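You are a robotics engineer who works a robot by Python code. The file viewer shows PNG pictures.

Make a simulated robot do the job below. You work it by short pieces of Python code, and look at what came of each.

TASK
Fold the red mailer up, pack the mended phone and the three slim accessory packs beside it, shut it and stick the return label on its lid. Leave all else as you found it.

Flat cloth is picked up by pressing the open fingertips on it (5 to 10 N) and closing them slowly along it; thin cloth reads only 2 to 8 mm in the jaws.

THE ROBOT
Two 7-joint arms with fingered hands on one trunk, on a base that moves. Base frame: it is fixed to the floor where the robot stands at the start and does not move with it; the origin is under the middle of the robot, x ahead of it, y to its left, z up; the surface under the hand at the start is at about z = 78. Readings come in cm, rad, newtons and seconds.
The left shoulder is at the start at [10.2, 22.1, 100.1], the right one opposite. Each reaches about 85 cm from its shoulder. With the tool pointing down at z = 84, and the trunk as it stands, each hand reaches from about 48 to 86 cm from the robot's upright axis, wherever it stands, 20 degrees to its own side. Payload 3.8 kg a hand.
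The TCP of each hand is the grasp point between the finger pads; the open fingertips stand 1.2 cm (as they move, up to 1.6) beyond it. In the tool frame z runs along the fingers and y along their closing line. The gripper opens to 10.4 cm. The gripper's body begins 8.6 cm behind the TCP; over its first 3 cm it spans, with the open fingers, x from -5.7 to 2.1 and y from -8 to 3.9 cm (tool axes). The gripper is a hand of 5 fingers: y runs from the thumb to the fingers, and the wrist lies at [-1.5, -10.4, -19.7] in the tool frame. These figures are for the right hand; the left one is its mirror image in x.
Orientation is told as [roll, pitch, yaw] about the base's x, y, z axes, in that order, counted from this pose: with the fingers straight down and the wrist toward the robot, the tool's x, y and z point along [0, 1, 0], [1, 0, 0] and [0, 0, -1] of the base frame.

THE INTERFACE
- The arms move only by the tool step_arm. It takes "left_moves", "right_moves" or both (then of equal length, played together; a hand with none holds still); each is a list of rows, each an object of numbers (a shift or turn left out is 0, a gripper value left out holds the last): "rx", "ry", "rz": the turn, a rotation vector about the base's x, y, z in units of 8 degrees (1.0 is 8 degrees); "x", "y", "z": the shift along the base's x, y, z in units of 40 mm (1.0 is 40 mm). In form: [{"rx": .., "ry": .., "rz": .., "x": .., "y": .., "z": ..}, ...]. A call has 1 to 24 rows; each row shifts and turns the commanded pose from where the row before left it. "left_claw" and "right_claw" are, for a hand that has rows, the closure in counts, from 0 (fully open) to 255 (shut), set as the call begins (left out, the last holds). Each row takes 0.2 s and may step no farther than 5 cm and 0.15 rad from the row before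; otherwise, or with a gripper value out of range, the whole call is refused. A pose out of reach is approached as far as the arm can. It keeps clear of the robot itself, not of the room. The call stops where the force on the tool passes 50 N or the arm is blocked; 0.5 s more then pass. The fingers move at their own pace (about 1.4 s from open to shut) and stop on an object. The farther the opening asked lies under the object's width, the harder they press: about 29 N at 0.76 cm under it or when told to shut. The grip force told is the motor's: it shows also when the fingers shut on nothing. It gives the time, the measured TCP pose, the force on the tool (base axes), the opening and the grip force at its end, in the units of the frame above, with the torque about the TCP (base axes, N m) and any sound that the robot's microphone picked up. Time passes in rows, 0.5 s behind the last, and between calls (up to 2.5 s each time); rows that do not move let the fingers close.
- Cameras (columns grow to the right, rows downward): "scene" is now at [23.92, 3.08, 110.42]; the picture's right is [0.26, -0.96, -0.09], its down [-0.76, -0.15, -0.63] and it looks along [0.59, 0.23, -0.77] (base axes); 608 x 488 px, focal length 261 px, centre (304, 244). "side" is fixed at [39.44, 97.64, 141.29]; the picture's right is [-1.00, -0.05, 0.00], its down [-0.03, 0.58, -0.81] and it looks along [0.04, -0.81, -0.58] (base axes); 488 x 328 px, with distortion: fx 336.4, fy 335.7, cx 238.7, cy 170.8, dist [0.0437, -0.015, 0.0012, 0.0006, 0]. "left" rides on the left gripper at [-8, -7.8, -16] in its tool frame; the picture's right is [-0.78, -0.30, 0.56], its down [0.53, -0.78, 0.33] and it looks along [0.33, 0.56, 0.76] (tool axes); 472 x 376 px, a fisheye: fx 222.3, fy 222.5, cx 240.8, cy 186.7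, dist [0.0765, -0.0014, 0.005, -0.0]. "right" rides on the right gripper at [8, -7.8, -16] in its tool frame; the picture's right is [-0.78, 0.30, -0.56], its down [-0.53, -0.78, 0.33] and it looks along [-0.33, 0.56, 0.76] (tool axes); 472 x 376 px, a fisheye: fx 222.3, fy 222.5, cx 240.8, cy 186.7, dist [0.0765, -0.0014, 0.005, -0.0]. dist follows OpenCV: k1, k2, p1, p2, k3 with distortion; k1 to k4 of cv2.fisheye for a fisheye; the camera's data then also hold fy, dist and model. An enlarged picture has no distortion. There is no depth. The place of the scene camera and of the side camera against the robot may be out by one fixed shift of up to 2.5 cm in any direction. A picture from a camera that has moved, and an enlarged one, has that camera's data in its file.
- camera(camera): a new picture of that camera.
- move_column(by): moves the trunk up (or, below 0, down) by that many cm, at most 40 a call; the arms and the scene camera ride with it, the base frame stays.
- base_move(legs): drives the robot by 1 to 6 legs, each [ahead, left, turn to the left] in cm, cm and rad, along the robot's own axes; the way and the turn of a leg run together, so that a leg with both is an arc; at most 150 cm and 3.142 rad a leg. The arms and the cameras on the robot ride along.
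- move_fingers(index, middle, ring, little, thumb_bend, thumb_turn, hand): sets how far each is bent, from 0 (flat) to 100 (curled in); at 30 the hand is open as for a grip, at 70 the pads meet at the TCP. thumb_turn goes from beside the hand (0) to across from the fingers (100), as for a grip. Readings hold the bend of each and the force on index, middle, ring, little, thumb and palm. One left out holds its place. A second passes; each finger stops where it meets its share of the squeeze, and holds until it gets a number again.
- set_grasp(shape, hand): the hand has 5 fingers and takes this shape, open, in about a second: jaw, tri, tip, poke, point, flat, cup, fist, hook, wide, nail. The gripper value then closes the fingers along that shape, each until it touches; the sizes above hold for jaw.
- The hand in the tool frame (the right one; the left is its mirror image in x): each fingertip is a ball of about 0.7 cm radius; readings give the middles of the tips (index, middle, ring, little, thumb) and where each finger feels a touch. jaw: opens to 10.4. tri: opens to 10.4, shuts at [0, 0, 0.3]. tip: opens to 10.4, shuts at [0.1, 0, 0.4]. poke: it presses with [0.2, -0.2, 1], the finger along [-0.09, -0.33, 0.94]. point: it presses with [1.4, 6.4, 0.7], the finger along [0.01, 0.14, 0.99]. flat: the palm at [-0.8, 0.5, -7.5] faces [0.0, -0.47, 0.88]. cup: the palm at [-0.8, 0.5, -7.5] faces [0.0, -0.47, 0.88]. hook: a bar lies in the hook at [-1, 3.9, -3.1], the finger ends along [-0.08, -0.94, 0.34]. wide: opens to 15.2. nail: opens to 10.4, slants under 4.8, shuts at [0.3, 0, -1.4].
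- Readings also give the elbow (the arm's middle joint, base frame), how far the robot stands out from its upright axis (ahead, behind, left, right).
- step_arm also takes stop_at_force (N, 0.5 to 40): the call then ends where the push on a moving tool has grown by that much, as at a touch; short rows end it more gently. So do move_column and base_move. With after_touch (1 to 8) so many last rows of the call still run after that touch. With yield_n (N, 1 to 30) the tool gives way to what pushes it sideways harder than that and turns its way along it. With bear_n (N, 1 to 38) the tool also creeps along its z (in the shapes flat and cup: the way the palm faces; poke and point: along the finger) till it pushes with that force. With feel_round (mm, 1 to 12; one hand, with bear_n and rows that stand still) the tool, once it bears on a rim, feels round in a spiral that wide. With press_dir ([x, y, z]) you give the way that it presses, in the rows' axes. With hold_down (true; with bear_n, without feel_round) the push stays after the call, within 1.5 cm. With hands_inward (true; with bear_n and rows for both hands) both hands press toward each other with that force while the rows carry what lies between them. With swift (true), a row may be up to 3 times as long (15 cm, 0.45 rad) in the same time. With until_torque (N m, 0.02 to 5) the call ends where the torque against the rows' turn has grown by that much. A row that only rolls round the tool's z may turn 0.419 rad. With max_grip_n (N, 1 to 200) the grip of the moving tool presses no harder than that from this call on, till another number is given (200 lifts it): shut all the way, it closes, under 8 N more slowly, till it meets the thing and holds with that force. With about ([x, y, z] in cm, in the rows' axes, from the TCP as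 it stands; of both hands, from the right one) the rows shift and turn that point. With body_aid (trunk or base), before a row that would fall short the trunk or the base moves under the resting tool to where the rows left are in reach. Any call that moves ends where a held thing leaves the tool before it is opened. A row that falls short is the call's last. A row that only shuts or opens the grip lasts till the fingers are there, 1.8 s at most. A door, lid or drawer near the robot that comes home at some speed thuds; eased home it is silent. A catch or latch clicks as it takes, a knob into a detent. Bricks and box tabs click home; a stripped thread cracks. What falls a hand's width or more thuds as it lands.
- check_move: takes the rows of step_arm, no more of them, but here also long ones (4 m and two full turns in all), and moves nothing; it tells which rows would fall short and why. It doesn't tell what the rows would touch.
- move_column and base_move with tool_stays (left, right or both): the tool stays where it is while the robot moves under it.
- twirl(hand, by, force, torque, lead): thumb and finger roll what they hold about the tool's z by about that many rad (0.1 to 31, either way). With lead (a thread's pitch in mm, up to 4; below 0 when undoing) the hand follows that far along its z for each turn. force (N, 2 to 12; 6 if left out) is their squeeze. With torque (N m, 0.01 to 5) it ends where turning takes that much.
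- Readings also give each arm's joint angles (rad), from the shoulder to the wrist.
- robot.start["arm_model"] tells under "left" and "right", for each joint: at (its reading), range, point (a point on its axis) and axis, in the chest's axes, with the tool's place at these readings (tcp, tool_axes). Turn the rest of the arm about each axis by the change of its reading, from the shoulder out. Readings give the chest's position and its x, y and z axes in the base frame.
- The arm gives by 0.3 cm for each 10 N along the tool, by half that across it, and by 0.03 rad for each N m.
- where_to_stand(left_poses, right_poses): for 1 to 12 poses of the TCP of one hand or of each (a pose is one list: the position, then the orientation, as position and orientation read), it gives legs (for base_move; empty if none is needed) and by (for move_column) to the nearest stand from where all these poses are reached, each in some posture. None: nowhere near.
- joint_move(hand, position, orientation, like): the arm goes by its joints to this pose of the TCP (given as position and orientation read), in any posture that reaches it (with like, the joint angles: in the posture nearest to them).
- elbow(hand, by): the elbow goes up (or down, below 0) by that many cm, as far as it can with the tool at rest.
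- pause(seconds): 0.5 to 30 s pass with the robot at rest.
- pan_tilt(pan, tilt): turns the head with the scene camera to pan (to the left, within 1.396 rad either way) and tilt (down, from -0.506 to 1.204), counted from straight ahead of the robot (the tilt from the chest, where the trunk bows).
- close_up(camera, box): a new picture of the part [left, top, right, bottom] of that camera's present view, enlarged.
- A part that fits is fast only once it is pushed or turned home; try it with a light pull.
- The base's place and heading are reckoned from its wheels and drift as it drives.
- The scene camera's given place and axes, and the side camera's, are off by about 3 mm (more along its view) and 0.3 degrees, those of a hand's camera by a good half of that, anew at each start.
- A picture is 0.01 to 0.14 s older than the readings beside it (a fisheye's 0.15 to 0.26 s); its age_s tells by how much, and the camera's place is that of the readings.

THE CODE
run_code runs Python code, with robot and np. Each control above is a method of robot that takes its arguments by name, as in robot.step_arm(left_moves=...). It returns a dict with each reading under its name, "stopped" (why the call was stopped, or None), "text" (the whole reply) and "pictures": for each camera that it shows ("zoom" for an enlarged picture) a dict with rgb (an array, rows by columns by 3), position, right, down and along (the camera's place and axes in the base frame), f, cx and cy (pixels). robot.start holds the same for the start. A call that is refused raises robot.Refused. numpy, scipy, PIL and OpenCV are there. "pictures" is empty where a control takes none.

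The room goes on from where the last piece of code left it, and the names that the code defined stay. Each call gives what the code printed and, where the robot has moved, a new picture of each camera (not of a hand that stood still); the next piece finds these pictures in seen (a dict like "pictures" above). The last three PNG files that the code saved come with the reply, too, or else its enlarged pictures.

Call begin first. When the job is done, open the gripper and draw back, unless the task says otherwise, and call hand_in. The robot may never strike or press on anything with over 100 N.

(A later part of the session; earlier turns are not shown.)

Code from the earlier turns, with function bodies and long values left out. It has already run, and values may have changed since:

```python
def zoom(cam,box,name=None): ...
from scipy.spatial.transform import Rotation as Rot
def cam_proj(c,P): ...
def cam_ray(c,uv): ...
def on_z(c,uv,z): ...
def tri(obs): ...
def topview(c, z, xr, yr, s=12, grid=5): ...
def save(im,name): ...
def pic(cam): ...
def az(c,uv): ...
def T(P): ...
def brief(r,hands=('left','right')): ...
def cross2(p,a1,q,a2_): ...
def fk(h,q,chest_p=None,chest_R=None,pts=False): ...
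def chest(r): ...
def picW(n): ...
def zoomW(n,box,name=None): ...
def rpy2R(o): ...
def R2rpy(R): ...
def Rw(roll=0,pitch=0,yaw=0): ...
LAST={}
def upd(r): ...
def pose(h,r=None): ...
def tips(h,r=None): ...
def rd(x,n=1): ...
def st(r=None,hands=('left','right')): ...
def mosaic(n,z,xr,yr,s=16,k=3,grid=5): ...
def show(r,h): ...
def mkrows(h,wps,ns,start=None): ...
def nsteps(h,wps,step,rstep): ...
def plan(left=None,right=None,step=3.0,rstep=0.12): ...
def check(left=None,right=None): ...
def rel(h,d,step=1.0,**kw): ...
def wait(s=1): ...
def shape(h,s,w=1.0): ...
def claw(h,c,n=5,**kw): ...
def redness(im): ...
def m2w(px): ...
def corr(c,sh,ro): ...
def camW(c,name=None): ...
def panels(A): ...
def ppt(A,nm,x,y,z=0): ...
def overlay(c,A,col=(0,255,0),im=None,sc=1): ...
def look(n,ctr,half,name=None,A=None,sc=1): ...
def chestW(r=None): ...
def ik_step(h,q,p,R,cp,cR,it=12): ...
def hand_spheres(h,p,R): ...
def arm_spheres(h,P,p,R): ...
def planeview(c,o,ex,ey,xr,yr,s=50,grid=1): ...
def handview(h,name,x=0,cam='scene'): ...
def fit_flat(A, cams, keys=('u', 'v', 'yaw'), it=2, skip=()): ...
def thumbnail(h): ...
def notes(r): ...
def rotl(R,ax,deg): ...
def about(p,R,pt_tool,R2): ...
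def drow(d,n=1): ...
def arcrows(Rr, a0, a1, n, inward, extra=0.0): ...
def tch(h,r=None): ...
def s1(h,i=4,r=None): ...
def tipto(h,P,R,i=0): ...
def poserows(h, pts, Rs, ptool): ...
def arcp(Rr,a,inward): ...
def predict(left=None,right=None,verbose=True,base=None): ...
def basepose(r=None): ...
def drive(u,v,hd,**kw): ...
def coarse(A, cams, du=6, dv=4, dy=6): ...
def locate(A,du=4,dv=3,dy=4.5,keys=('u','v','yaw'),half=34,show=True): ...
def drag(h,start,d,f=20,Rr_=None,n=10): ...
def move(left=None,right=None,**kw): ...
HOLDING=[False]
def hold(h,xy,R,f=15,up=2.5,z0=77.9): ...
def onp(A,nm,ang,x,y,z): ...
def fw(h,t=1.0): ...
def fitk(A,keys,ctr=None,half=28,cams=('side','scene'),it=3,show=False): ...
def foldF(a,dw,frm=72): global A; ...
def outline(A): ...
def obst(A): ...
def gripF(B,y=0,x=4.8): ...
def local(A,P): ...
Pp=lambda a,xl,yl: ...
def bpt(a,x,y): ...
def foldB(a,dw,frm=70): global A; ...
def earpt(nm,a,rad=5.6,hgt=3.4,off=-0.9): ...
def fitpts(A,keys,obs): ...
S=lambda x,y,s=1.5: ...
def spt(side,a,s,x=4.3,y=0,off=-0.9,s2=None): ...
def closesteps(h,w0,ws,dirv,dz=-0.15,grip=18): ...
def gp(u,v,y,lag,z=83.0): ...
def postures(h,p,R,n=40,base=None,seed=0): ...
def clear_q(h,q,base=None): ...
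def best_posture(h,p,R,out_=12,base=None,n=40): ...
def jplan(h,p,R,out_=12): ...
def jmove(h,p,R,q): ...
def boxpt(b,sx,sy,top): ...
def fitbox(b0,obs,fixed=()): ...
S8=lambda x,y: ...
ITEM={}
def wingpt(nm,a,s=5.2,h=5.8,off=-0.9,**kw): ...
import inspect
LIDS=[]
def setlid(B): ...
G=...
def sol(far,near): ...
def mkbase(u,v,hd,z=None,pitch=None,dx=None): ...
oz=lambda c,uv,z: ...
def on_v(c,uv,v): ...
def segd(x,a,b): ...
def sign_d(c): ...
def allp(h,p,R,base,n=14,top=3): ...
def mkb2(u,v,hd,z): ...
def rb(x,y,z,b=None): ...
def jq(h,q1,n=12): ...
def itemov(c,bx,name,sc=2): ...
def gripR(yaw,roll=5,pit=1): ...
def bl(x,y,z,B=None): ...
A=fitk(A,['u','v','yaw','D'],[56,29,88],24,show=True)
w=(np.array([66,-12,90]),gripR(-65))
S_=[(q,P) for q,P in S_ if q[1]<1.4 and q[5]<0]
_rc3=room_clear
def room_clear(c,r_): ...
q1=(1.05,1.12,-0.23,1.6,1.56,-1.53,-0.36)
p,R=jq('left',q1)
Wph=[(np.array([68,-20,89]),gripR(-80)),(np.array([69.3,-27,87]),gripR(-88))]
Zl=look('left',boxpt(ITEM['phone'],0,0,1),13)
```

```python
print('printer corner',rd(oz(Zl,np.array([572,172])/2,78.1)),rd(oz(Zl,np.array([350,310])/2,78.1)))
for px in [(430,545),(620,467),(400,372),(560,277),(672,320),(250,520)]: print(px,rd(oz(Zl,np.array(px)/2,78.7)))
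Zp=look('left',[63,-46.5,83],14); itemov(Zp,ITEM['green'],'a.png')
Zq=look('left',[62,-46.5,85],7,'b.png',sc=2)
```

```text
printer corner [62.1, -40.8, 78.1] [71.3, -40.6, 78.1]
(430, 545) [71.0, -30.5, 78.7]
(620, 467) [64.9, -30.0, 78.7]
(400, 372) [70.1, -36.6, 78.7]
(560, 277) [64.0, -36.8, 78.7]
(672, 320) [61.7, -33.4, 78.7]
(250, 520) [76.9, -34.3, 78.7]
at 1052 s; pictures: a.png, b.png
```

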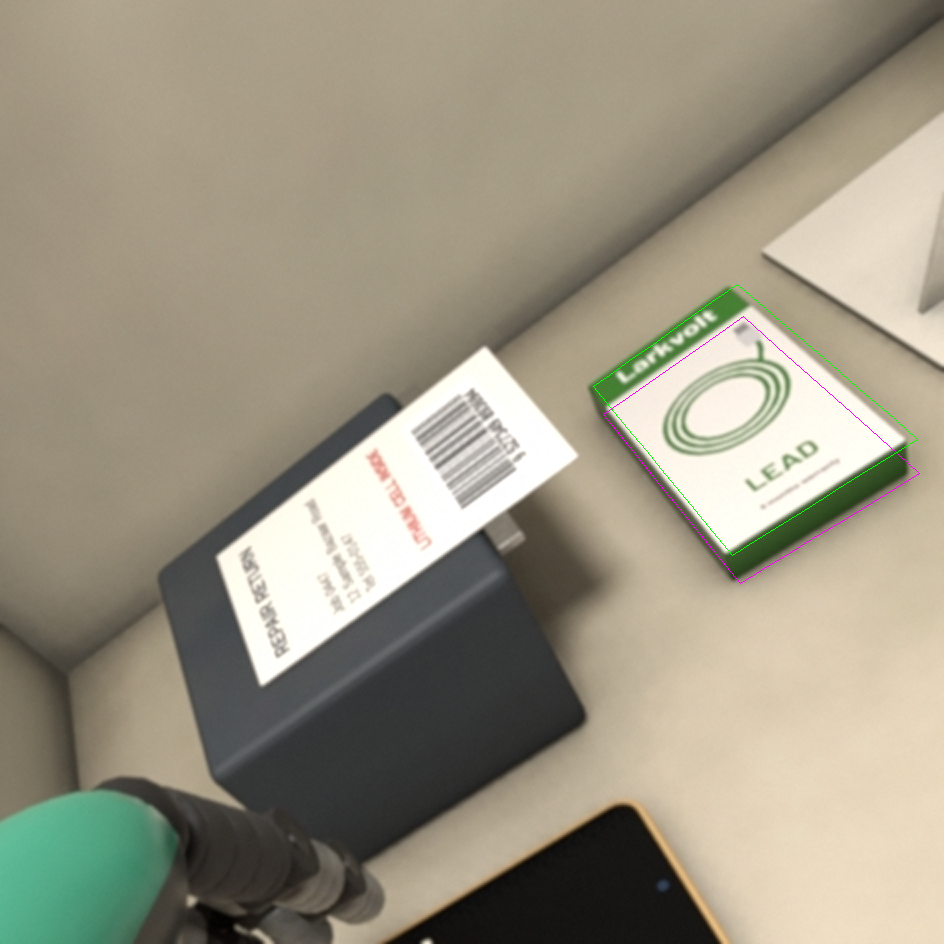

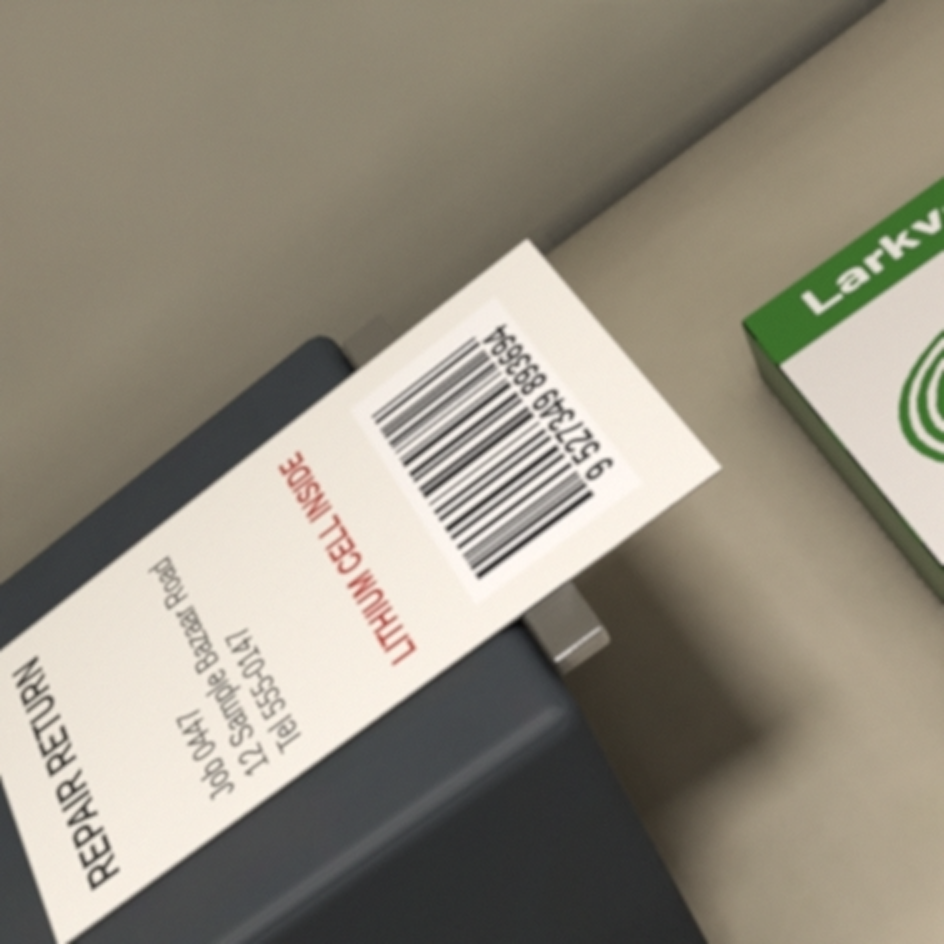

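```python
shape('left','tri',2.0)
r=claw('left',48,5); print(r['left_gripper_width'],rd(np.array(LAST['left_fingertips']),2))
R=gripR(-88,roll=0,pit=1); print(rd((R@np.array(LAST['left_fingertips']).T).T,2))
Wg=[(np.array([69.1,-32.7,86]),R),(np.array([69.1,-32.8,80.6]),R)]
predict(left=Wg); r=move(left=Wg,step=1,stop_at_force=3)
if not r['stopped']:
    r=move(left=(np.array([69.1,-32.8,78.8]),R),step=0.15,stop_at_force=2.5); print(rd(tips('left'),2))
look('left',[69.3,-33,79],11,'a.png',sc=2);
look('side',[69.3,-33,81],12,'b.png',sc=2);
```

```text
8.36 [[-0.88, 4.93, 0.4], [0.9, 5.01, 0.4], [2.55, -0.79, -5.48], [3.66, -0.94, -6.23], [-0.05, -5.02, 0.21]]
[[-0.71, -4.96, -0.31], [1.07, -4.98, -0.31], [2.52, 0.97, 5.47], [3.62, 1.18, 6.21], [-0.23, 5.01, -0.3]]
 pred left err 0.000 q [1.37, 0.53, -0.59, 1.11, 1.29, -1.44, -0.76] elb [45.1, -2.8, 91.0] {'wall': 8.2, 'table': 5.1, 'sign': 6.1, 'prn': 4.9}
 pred arm-arm 43.8
t=1063.8 stopped=None
  left p [69.19, -32.83, 80.98] rpy [0.1, -0.9, -88.3] F [0.0, 0.7, -0.1] w 8.36 ff [0.1, 0.0, 0.0, 0.1, 0.0, 0.0] elb [45.1, -3.1, 91.4]
t=1067.3 stopped=stopped in row 15 (left hand): the force on the tool changed by as much as was asked; the commanded pose now lies on the row's line, as far along as the tool got
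  left p [69.12, -32.84, 79.18] rpy [-0.0, -1.0, -87.9] F [0.6, 0.8, 1.5] w 8.3 ff [0.1, 0.1, 0.0, 0.0, 0.8, 0.0] elb [44.8, -3.0, 90.2]
[[68.42, -37.81, 78.87], [70.11, -37.7, 78.87], [71.64, -31.86, 84.64], [72.74, -31.66, 85.39], [68.89, -27.83, 78.88]]
at 1067 s; pictures: scene, left, side, a.png, b.png
```

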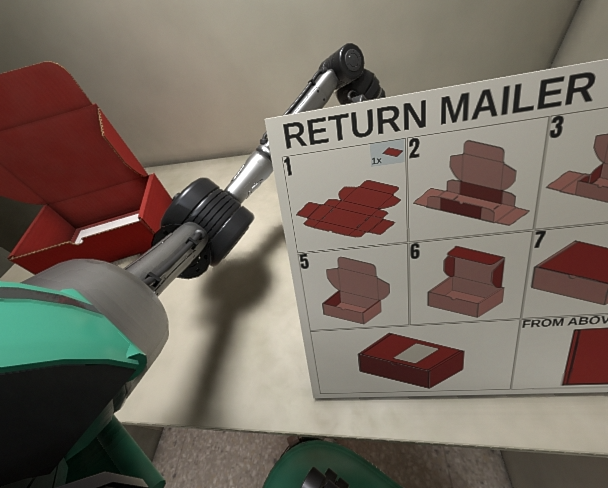

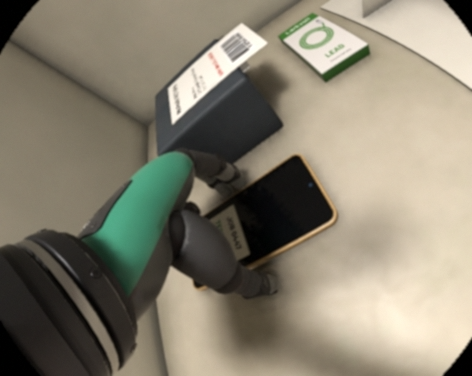

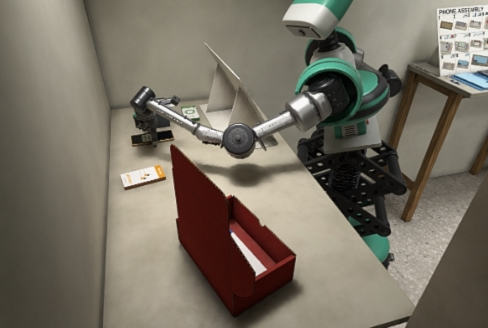

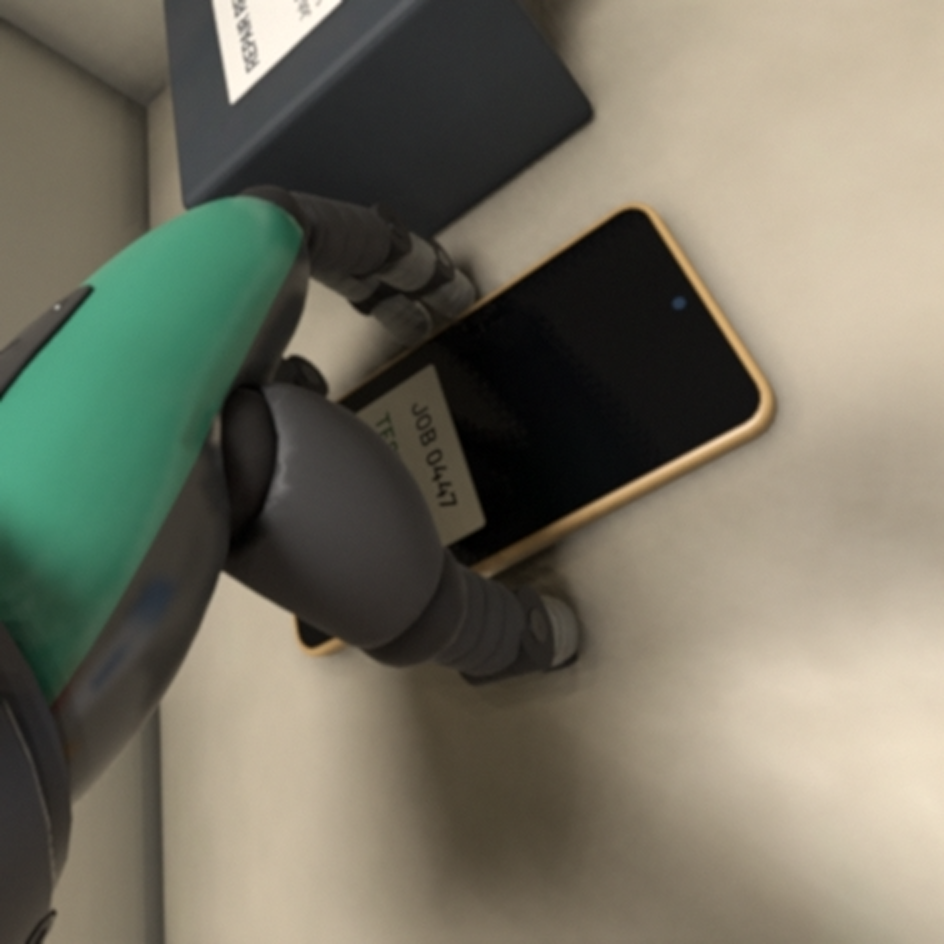

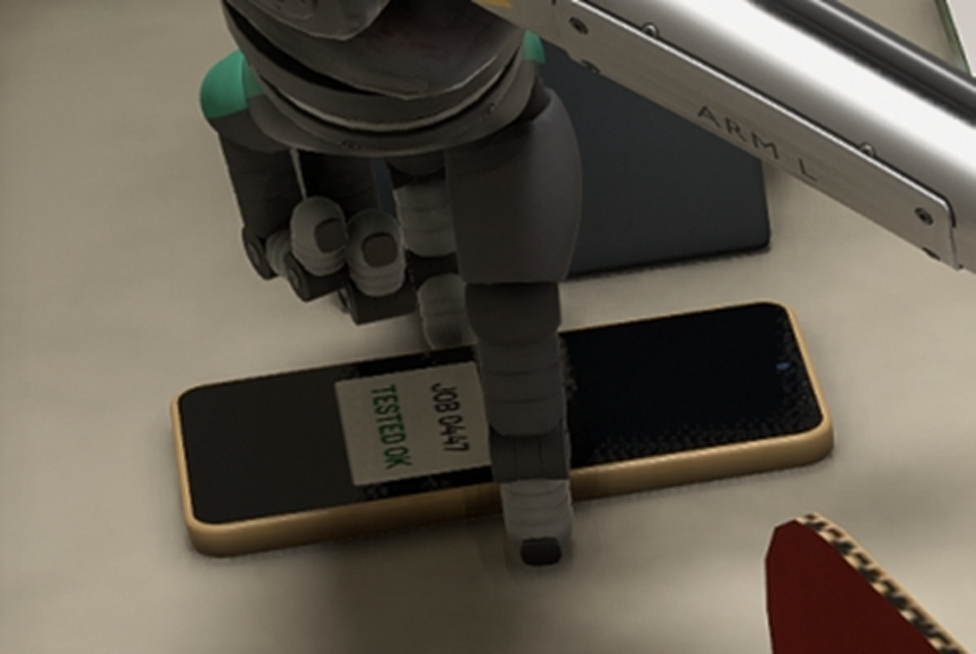

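```python
upd(robot.step_arm(left_moves=drow([0.38,0,-0.03],2)))
r=claw('left',255,8,max_grip_n=18); st(r,('left',)); print(rd(tips('left'),2), tch('left')); HOLDING[0]=True
pg,Rg=pose('left')
r=upd(robot.step_arm(left_moves=drow([0,0,1.5],6))); notes(r); r=wait(1.5); st(r,('left',)); print(tch('left'))
look('left',[69.3,-33,80],11,'a.png',sc=2);
look('side',[69.3,-33,81],12,'b.png',sc=2);
```

```text
t=1070.6 stopped=None
  left p [69.4, -32.79, 79.13] rpy [0.0, -0.9, -88.0] F [0.6, 1.3, 2.3] w 6.61 ff [7.5, 8.7, 0.1, 0.0, 19.4, 0.0] elb [44.6, -3.2, 90.6]
[[68.78, -37.05, 78.81], [70.39, -36.97, 78.75], [71.92, -32.1, 85.6], [73.07, -32.05, 86.24], [69.25, -28.85, 78.77]] [(0, [-0.76, 3.87, 0.33]), (1, [0.9, 3.84, 0.38]), (4, [-0.05, -3.62, 0.43])]
t=1073.7 stopped=None
  left p [69.58, -32.82, 80.61] rpy [-0.1, -1.1, -88.0] F [-0.2, -0.2, -0.7] w 6.5 ff [7.4, 9.5, 0.0, 0.0, 16.9, 0.0] elb [45.2, -3.1, 91.1]
[(0, [-0.9, 3.82, 0.42]), (1, [0.85, 3.8, 0.41]), (4, [0.05, -3.51, 0.28])]
at 1074 s; pictures: scene, left, side, a.png, b.png
```

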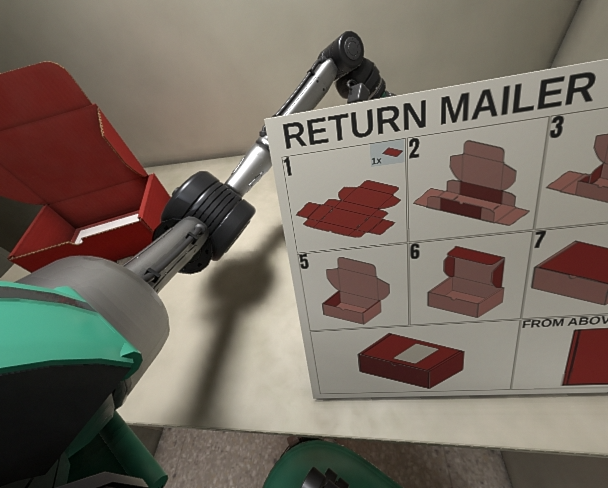

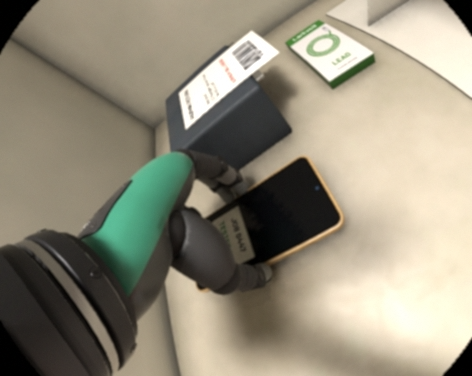

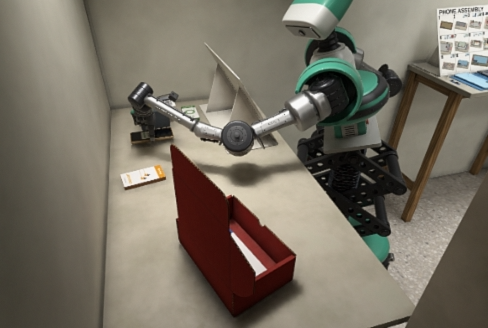

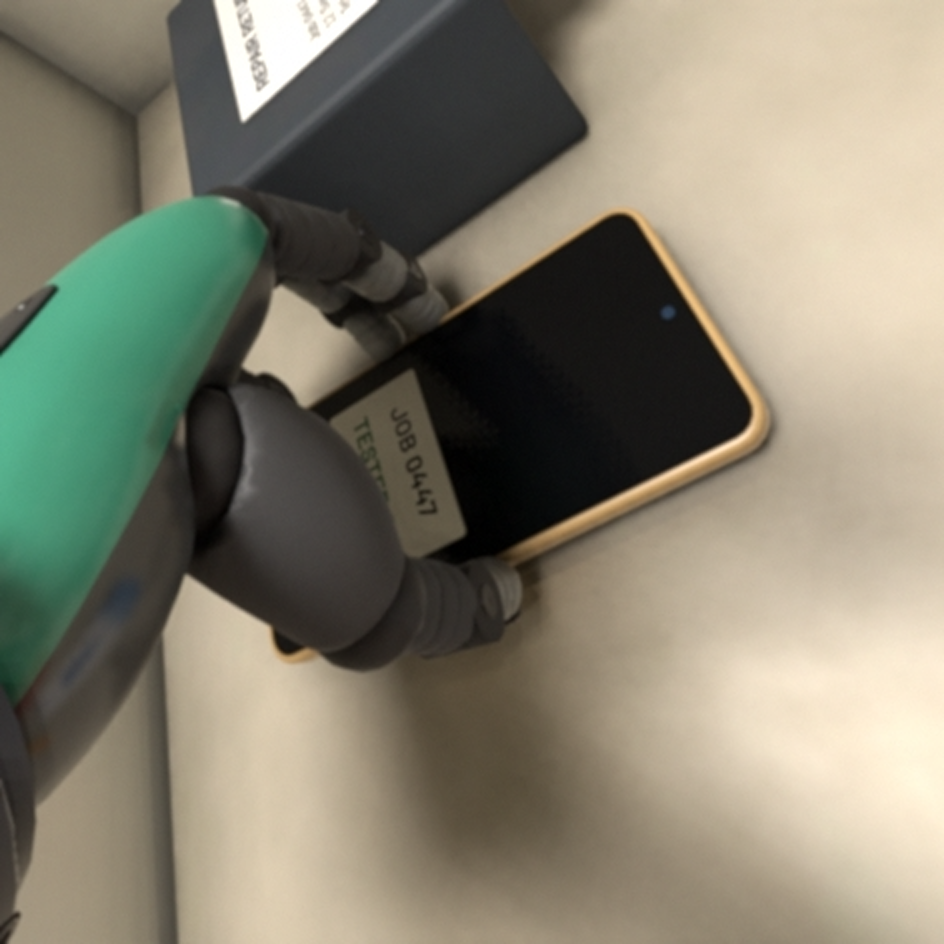

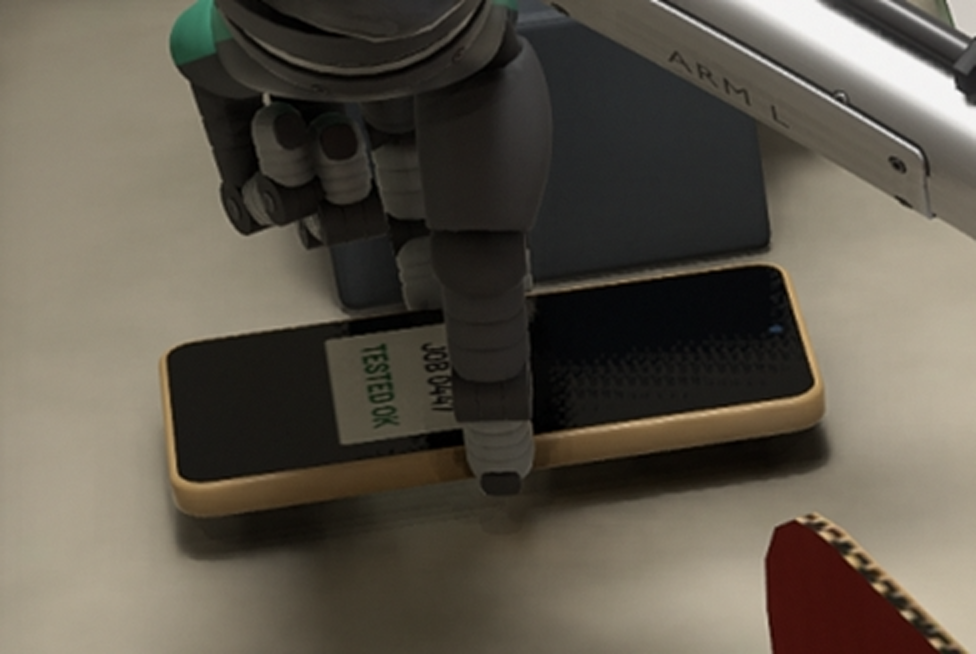

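```python
gR=lambda y: gripR(y,roll=0,pit=1)
Wc=[(np.array([68,-26,82]),gR(-82)),(np.array([62,-16,82]),gR(-50))]
predict(left=Wc)
r=move(left=Wc,step=1.2,rstep=0.05)
r=upd(robot.move_column(by=9,tool_stays='left')); notes(r); st(r,('left',))
drive(-4,-12,-14,tool_stays='left'); print(LAST['left_joint angles'],tch('left'))
Wc=[(np.array([56,-2,82]),gR(-10)),(np.array([52,6,83]),gR(5)),(bl(-11,-19,88.5),gR(10)),(bl(-9,-3,88.5),gR(A['yaw'])),(bl(-2,-0.2,88.5),gR(A['yaw']))]
predict(left=Wc)
```

```text
pred left err 0.001 q [0.63, 1.2, -0.14, 1.99, 1.25, -1.23, 0.1] elb [36.3, 17.6, 91.9] {'wall': 9.5, 'table': 3.0, 'sign': 7.5, 'prn': 7.1, 'tray': 4.5}
 pred arm-arm 44.2
t=1077.9 stopped=stopped in row 18 (left hand): the held thing left the tool; the commanded pose is now the measured one
  left p [62.04, -16.26, 82.1] rpy [0.2, -1.3, -51.0] F [0.4, 0.4, -0.4] w 2.43 ff [0.1, 0.0, 0.0, 0.1, 0.1, 0.1] elb [36.4, 17.0, 91.4]
t=1080.1 stopped=None
  left p [62.02, -16.26, 82.08] rpy [0.2, -1.3, -51.0] F [-0.6, -0.1, -0.4] w 0.0 ff [0.0, 0.1, 0.0, 0.0, 0.0, 0.1] elb [33.0, 16.1, 97.2]
t=1084.1 stopped=None
  left p [62.01, -16.79, 82.25] rpy [0.1, -1.3, -51.4] F [0.8, -0.1, -0.1] w 0.0 ff [0.0, 0.1, 0.0, 0.0, 0.0, 0.1] elb [31.3, 12.9, 95.1]
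  right p [-1.59, -39.72, 51.85] rpy [-6.4, 23.8, -9.4] F [0.7, 1.1, -0.3] w 0.0 ff [0.1, 0.0, 0.0, 0.0, 0.0, 0.0] elb [-27.8, -35.1, 95.1]
base [-3.7, -11.7, -14.6]
[1.005, 0.431, -0.665, 1.346, 0.881, -1.175, -0.162] [(0, [-0.9, 3.82, 0.42]), (1, [0.85, 3.8, 0.41]), (4, [0.05, -3.51, 0.28])]
 pred left err 0.000 q [-0.18, 1.08, 0.57, 1.93, 0.8, -1.33, 0.62] elb [12.3, 34.3, 99.3] {'table': 7.3, 'sign': 6.6, 'lid': 6.1}
 pred arm-arm 42.8
at 1084 s; pictures: scene, right, left, side
```

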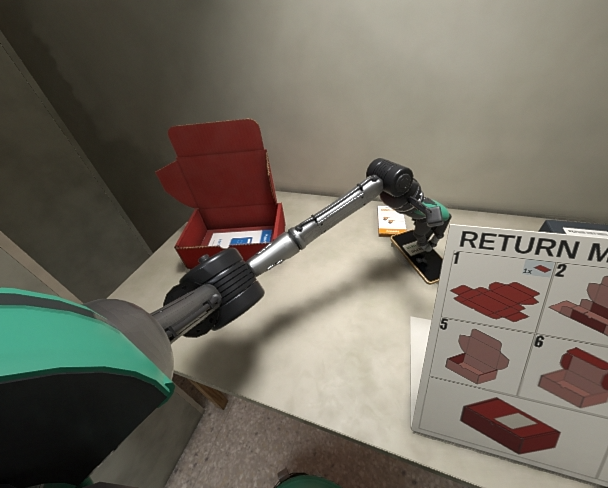

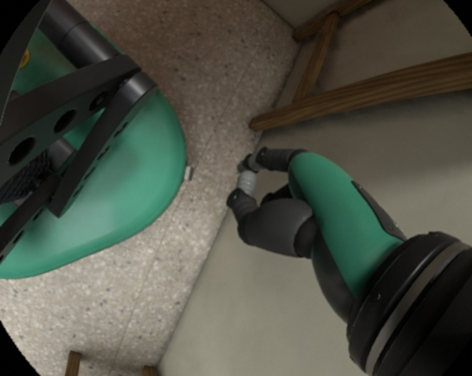

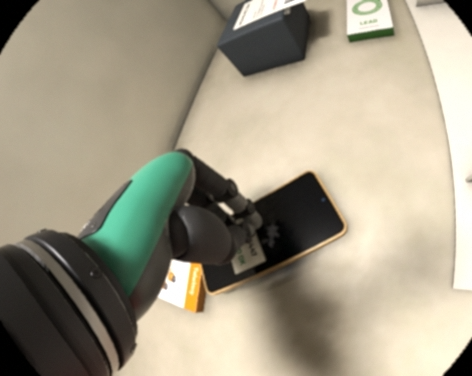

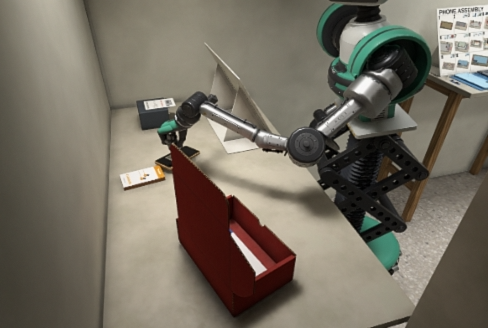

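```python
HOLDING[0]=False
p,R=pose('left'); r=move(left=(p+[-1,2,5],R),left_claw=20,step=1.5); wait(1)
Zl=look('left',[63,-17,79],12,'a.png',sc=2)
Zs=look('side',[65,-15,79],14,'b.png',sc=2)
Zc=look('scene',[65,-15,79],14,'c.png',sc=1.6)
```

```text
t=1085.3 stopped=None
  left p [61.01, -14.88, 86.98] rpy [-0.0, -1.3, -51.4] F [0.3, 0.9, 0.4] w 9.58 ff [0.0, 0.1, 0.1, 0.1, 0.0, 0.0] elb [31.6, 14.6, 96.1]
at 1086 s; pictures: scene, left, side, a.png, b.png, c.png
```

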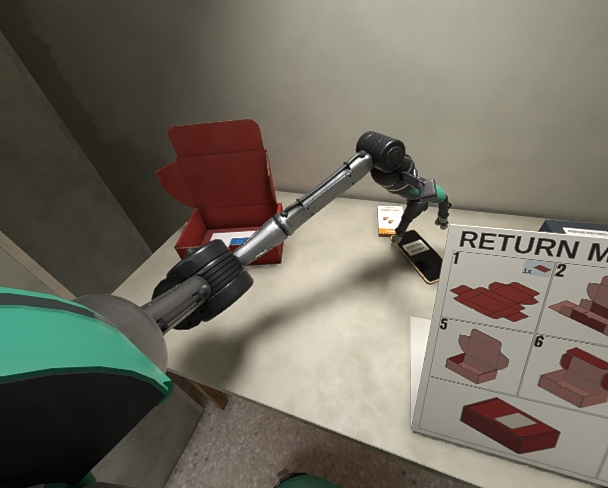

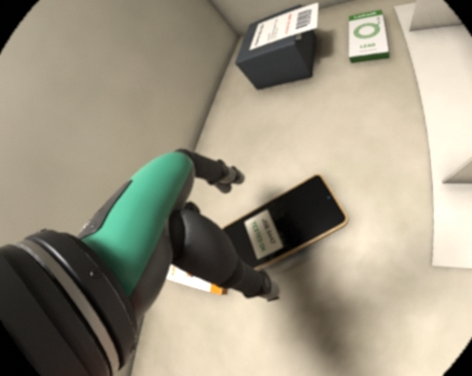

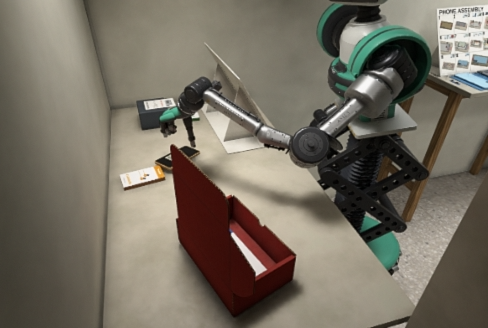

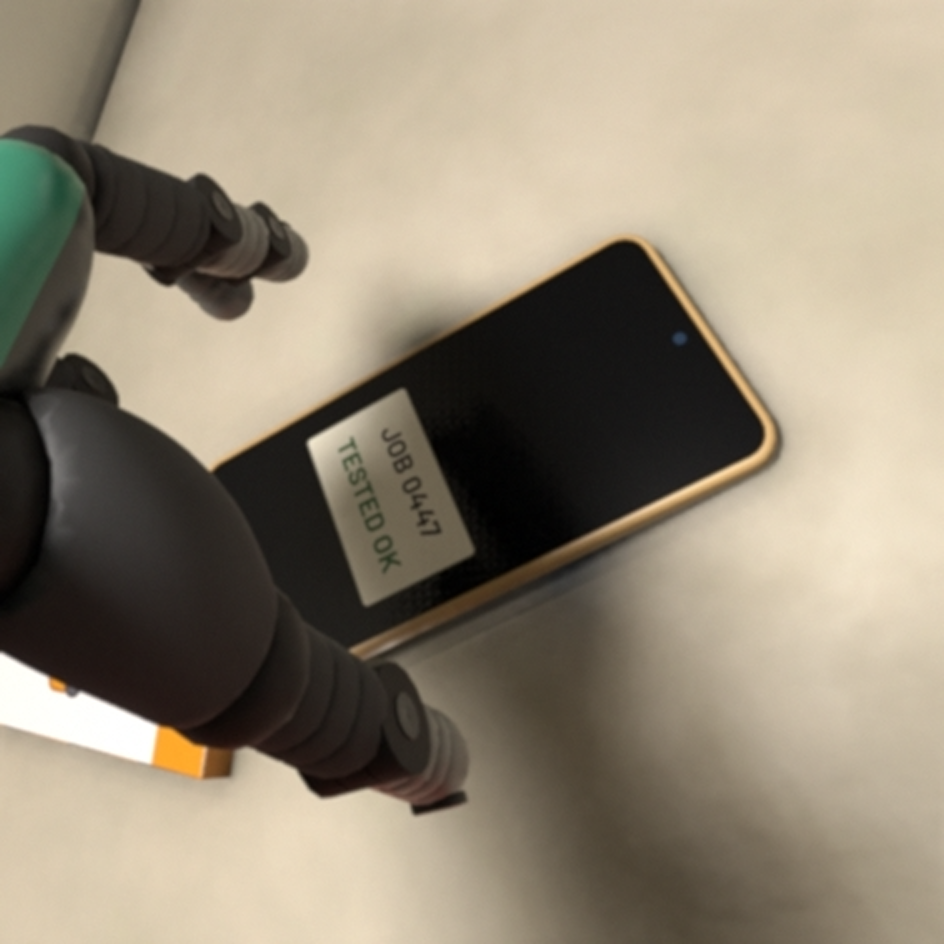

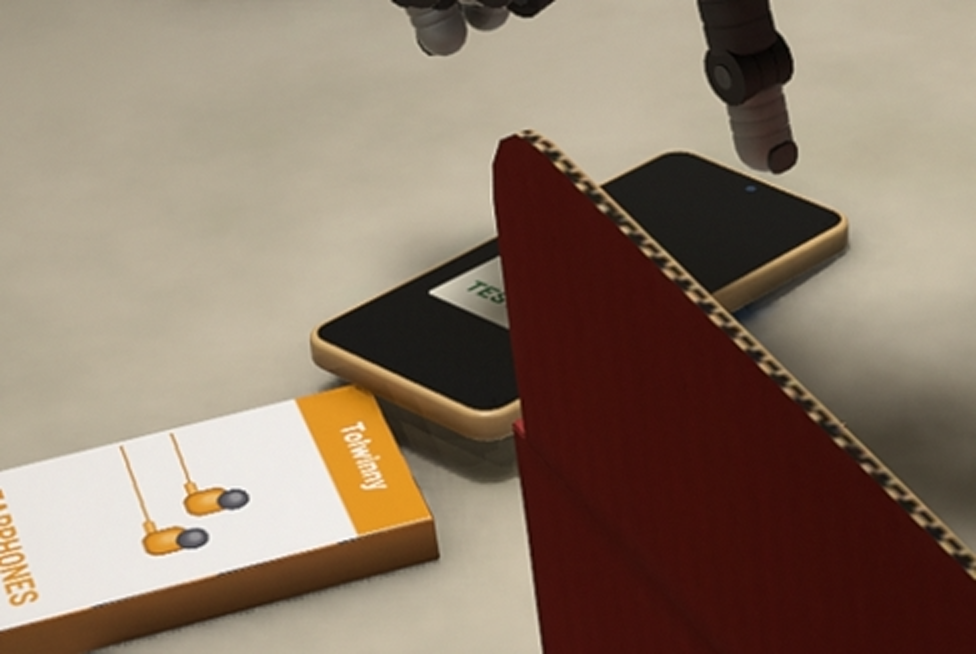

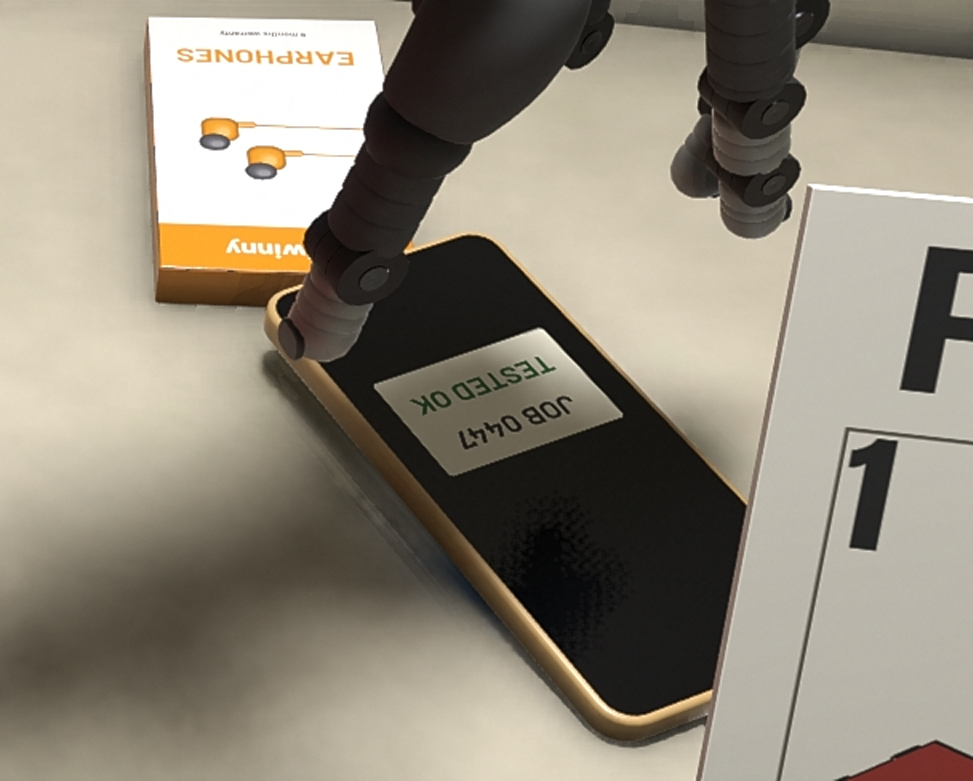

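```python
f=lambda p,s:(np.array(p)+0.5)/s-0.5
a_=[(403,388),(474,551),(366,605),(306,440)]; c_=[(623,416),(452,476),(374,384),(541,328)]
PP=[]
for x,y in zip(a_,c_):
    o=tri([(Zl,f(x,2)),(Zc,f(y,1.6))]) if 'obs' in inspect.signature(tri).parameters or len(inspect.signature(tri).parameters)==1 else tri([Zl,Zc],[f(x,2),f(y,1.6)])
    print(o); PP.append(o)
```

```text
(array([ 64.11627147, -18.26470609,  79.55423155]), [array([ 0.1, -0.5]), array([-0.8, -0. ])])
(array([ 60.8034231 , -14.26510023,  79.66364463]), [array([ 0.2, -0.5]), array([-0.7, -0.2])])
(array([ 63.26586139, -12.16061149,  80.14835004]), [array([ 0. , -0.1]), array([-0.1, -0.1])])
(array([ 66.81340913, -16.18075922,  79.82806555]), [array([ 0.1, -0.4]), array([-0.5, -0.1])])
at 1086 s; pictures: none, as the robot has not moved
```

```python
Q=np.array([p[0] for p in PP]); c0=Q.mean(0); n=np.linalg.svd(Q-c0)[2][2]; n*=np.sign(n[2]); print(rd(n,3))
# phone model fit: centre, rotation, using edge points of the screen in three views
def onpl(c,uv,c0,n):
    w=cam_ray(c,uv)[0]; return c['position']+w*((c0-c['position'])@n)/(w@n)
ex=(Q[2]+Q[3]-Q[0]-Q[1]); ex-=n*(ex@n); ex/=np.linalg.norm(ex); ey=np.cross(n,ex); print(rd(ex,3),np.degrees(np.arctan2(ex[1],ex[0])))
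for nm,c,s,pts in [('L',Zl,2,[(500,306),(300,418),(700,315),(740,385),(650,505),(420,617),(680,338)]),('C',Zc,1.6,[(600,345),(720,475),(400,452),(560,668),(680,698),(440,243)])]:
    for p in pts:
        P=onpl(c,f(p,s),c0,n); print(nm,p,rd([(P-c0)@ex,(P-c0)@ey],2),rd(P))
```

```text
[-0.06, -0.105, 0.993]
[0.771, 0.626, 0.113] 39.07072139355779
L (500, 306) [-5.2, -3.44] [61.9, -21.1, 79.1]
L (300, 418) [1.72, -3.41] [67.2, -16.8, 79.8]
L (700, 315) [-9.57, -0.29] [56.5, -21.4, 78.7]
L (740, 385) [-9.4, 1.84] [55.3, -19.7, 78.8]
L (650, 505) [-6.13, 3.51] [56.8, -16.3, 79.3]
L (420, 617) [0.3, 3.56] [61.7, -12.3, 80.0]
L (680, 338) [-8.85, 0.02] [56.9, -20.7, 78.8]
C (600, 345) [0.64, -3.72] [66.6, -17.7, 79.7]
C (720, 475) [-4.14, -3.67] [62.9, -20.6, 79.2]
C (400, 452) [-0.6, 3.37] [61.1, -13.0, 79.9]
C (560, 668) [-7.61, 3.79] [55.5, -17.1, 79.1]
C (680, 698) [-9.31, 1.72] [55.5, -19.7, 78.8]
C (440, 243) [5.39, -2.08] [69.2, -13.4, 80.3]
at 1086 s; pictures: none, as the robot has not moved
```

```python
pc=c0+ex*(-2.05); print(rd(pc))
yaw=39.1-90
R0=gR(yaw); axh=np.array([-np.sin(np.radians(39.1)),np.cos(np.radians(39.1)),0])
R=Rot.from_rotvec(-axh*np.radians(6)).as_matrix()@R0
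print(rd(R[:,0],3),rd((R@np.array(LAST['left_fingertips']).T).T,2))
tp=pc-n*0.6+axh*0.15+ex*0.05
zt=R[:,2]
Wg=[(tp-zt*7,R),(tp-zt*2.2,R)]
predict(left=Wg); r=move(left=Wg,step=1,left_claw=35,stop_at_force=3)
look('left',pc,11,'a.png',sc=2);
look('scene',pc,11,'b.png',sc=1.6);
```

```text
[62.2, -16.5, 79.6]
[0.772, 0.627, 0.105] [[2.9, -4.73, -0.39], [4.18, -3.72, -0.21], [0.96, 1.87, 5.81], [1.69, 2.58, 6.54], [-3.49, 4.37, -0.43]]
 pred left err 0.001 q [1.03, 0.5, -0.81, 1.41, 0.83, -1.11, -0.07] elb [31.5, 14.4, 96.0] {'table': 9.3, 'sign': 5.5}
 pred arm-arm 35.9
t=1090.3 stopped=None
  left p [62.13, -16.26, 81.14] rpy [3.7, -5.2, -0.4] F [0.2, 0.0, -0.5] w 8.95 ff [0.1, 0.0, 0.0, 0.1, 0.1, 0.0] elb [30.4, 9.5, 93.5]
at 1090 s; pictures: scene, left, side, a.png, b.png
```

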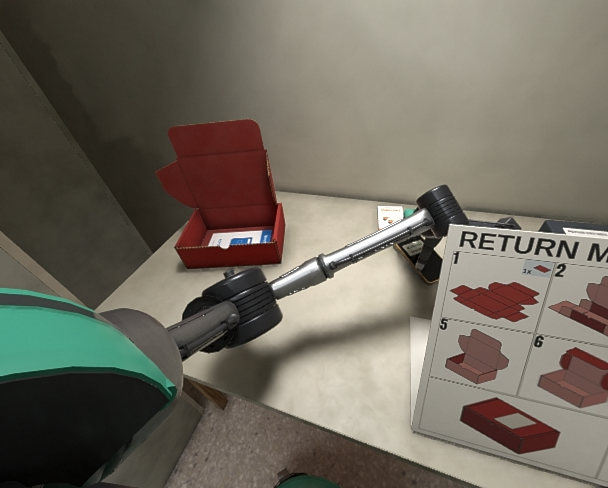

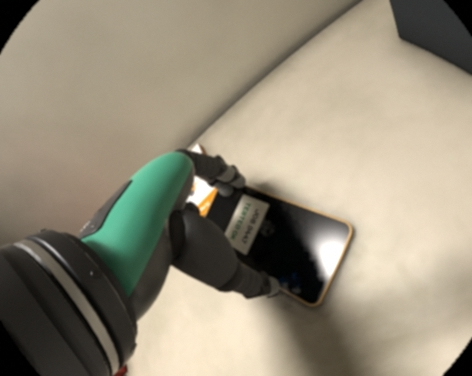

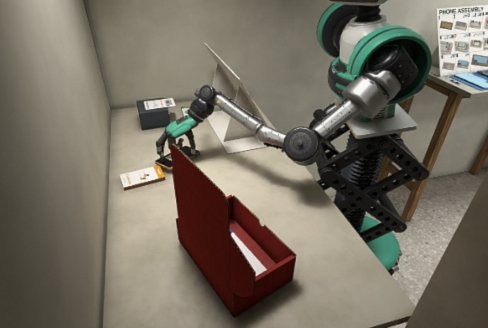

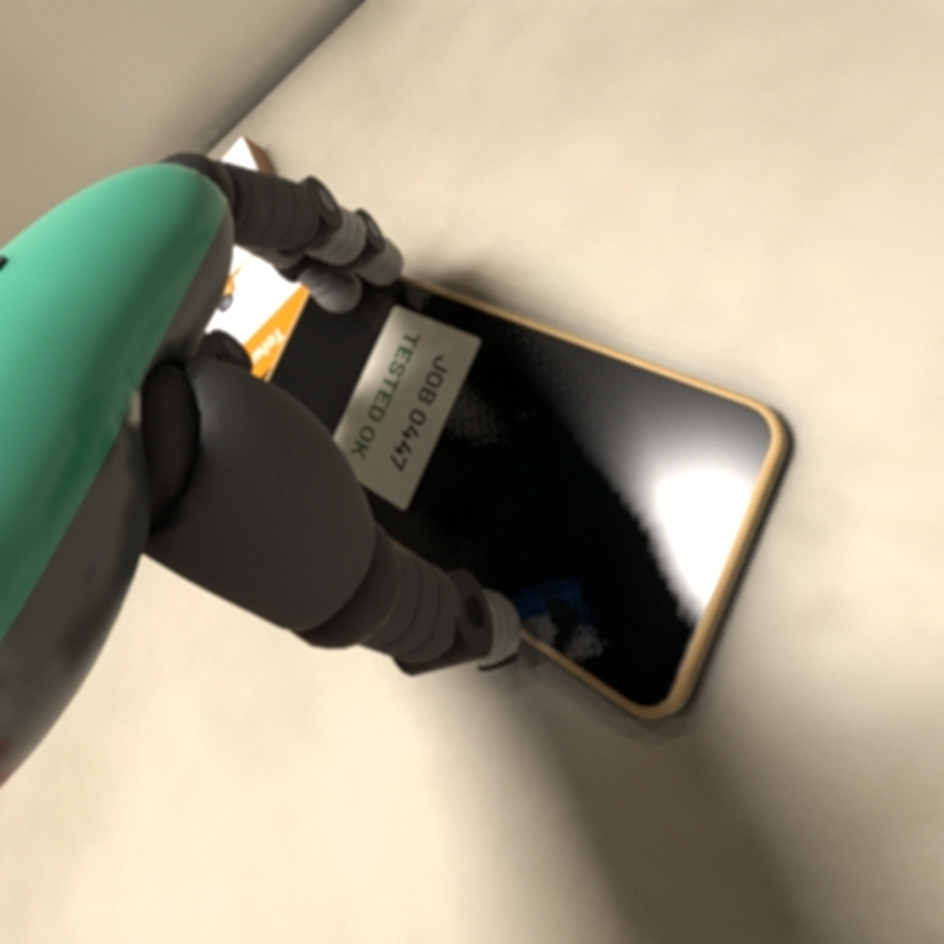

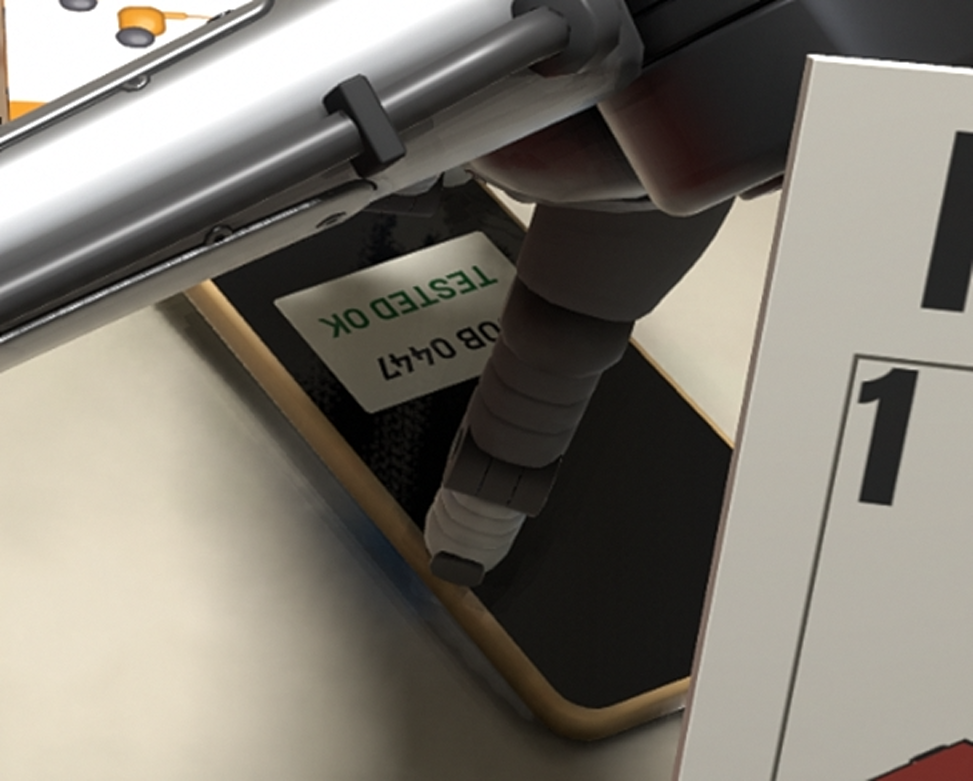

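```python
import types
used={}
def names(co):
    s=set(co.co_names)
    for k in co.co_consts:
        if isinstance(k,types.CodeType): s|=names(k)
    return s
for k,v in list(globals().items()):
    if inspect.isfunction(v):
        for nme in names(v.__code__):
            if nme in globals() and not inspect.ismodule(globals()[nme]) and not callable(globals()[nme]): used.setdefault(nme,[]).append(k)
print({k:v[:4] for k,v in used.items()})
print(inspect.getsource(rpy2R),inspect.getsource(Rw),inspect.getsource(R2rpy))
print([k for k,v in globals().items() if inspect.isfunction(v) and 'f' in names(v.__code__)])
```

```text
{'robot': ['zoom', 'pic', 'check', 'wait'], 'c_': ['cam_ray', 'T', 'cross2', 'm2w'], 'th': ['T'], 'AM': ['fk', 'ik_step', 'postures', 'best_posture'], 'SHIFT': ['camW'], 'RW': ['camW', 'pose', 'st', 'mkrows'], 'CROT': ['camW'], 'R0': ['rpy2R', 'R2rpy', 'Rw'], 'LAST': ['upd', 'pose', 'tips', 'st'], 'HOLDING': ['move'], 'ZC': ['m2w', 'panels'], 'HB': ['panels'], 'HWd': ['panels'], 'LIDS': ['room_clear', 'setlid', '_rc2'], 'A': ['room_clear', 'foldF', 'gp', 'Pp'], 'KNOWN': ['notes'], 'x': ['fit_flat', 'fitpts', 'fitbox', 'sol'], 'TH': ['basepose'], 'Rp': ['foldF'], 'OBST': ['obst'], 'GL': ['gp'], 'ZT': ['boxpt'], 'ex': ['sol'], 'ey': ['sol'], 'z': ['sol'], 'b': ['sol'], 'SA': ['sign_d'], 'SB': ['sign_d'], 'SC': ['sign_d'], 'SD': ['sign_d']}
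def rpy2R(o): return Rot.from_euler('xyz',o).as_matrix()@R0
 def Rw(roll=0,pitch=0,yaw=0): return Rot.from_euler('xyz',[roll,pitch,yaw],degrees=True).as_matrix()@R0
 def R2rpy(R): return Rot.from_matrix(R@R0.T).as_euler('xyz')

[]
at 1090 s; pictures: none, as the robot has not moved
```

```python
R0=np.array([[0,1,0],[1,0,0],[0,0,-1.]]); st(None,('left',)) if False else st()
Rph=Rot.from_rotvec(-axh*np.radians(6)).as_matrix()@gR(39.1-90); zt=Rph[:,2]
p,Rn=pose('left')
Wg=[(p+[0,1,2.5],Rn),(tp-zt*5,Rph),(tp-zt*2.2,Rph)]
predict(left=Wg); r=move(left=Wg,step=1,rstep=0.08)
look('left',pc,11,'a.png',sc=2);
look('scene',pc,11,'b.png',sc=1.6);
```

```text
t=1090.3 stopped=None
  left p [62.13, -16.26, 81.14] rpy [3.7, -5.2, -0.4] F [0.2, 0.0, -0.5] w 8.95 ff [0.1, 0.0, 0.0, 0.1, 0.1, 0.0] elb [30.4, 9.5, 93.5]
  right p [-1.6, -39.72, 51.85] rpy [-6.4, 23.8, -9.4] F [-0.7, -0.1, 0.5] w 0.0 ff [0.1, 0.0, 0.0, 0.0, 0.0, 0.1] elb [-27.8, -35.1, 95.1]
 pred left err 0.000 q [1.01, 0.48, -0.76, 1.4, 0.8, -1.12, -0.09] elb [31.2, 14.0, 95.4] {'table': 8.0, 'sign': 3.1}
 pred arm-arm 41.2
t=1094.3 stopped=None
  left p [61.83, -16.46, 81.45] rpy [6.1, -0.7, -51.1] F [0.2, 0.7, -0.3] w 8.95 ff [0.1, 0.0, 0.0, 0.0, 0.2, 0.1] elb [30.9, 13.7, 94.9]
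at 1094 s; pictures: scene, left, side, a.png, b.png
```

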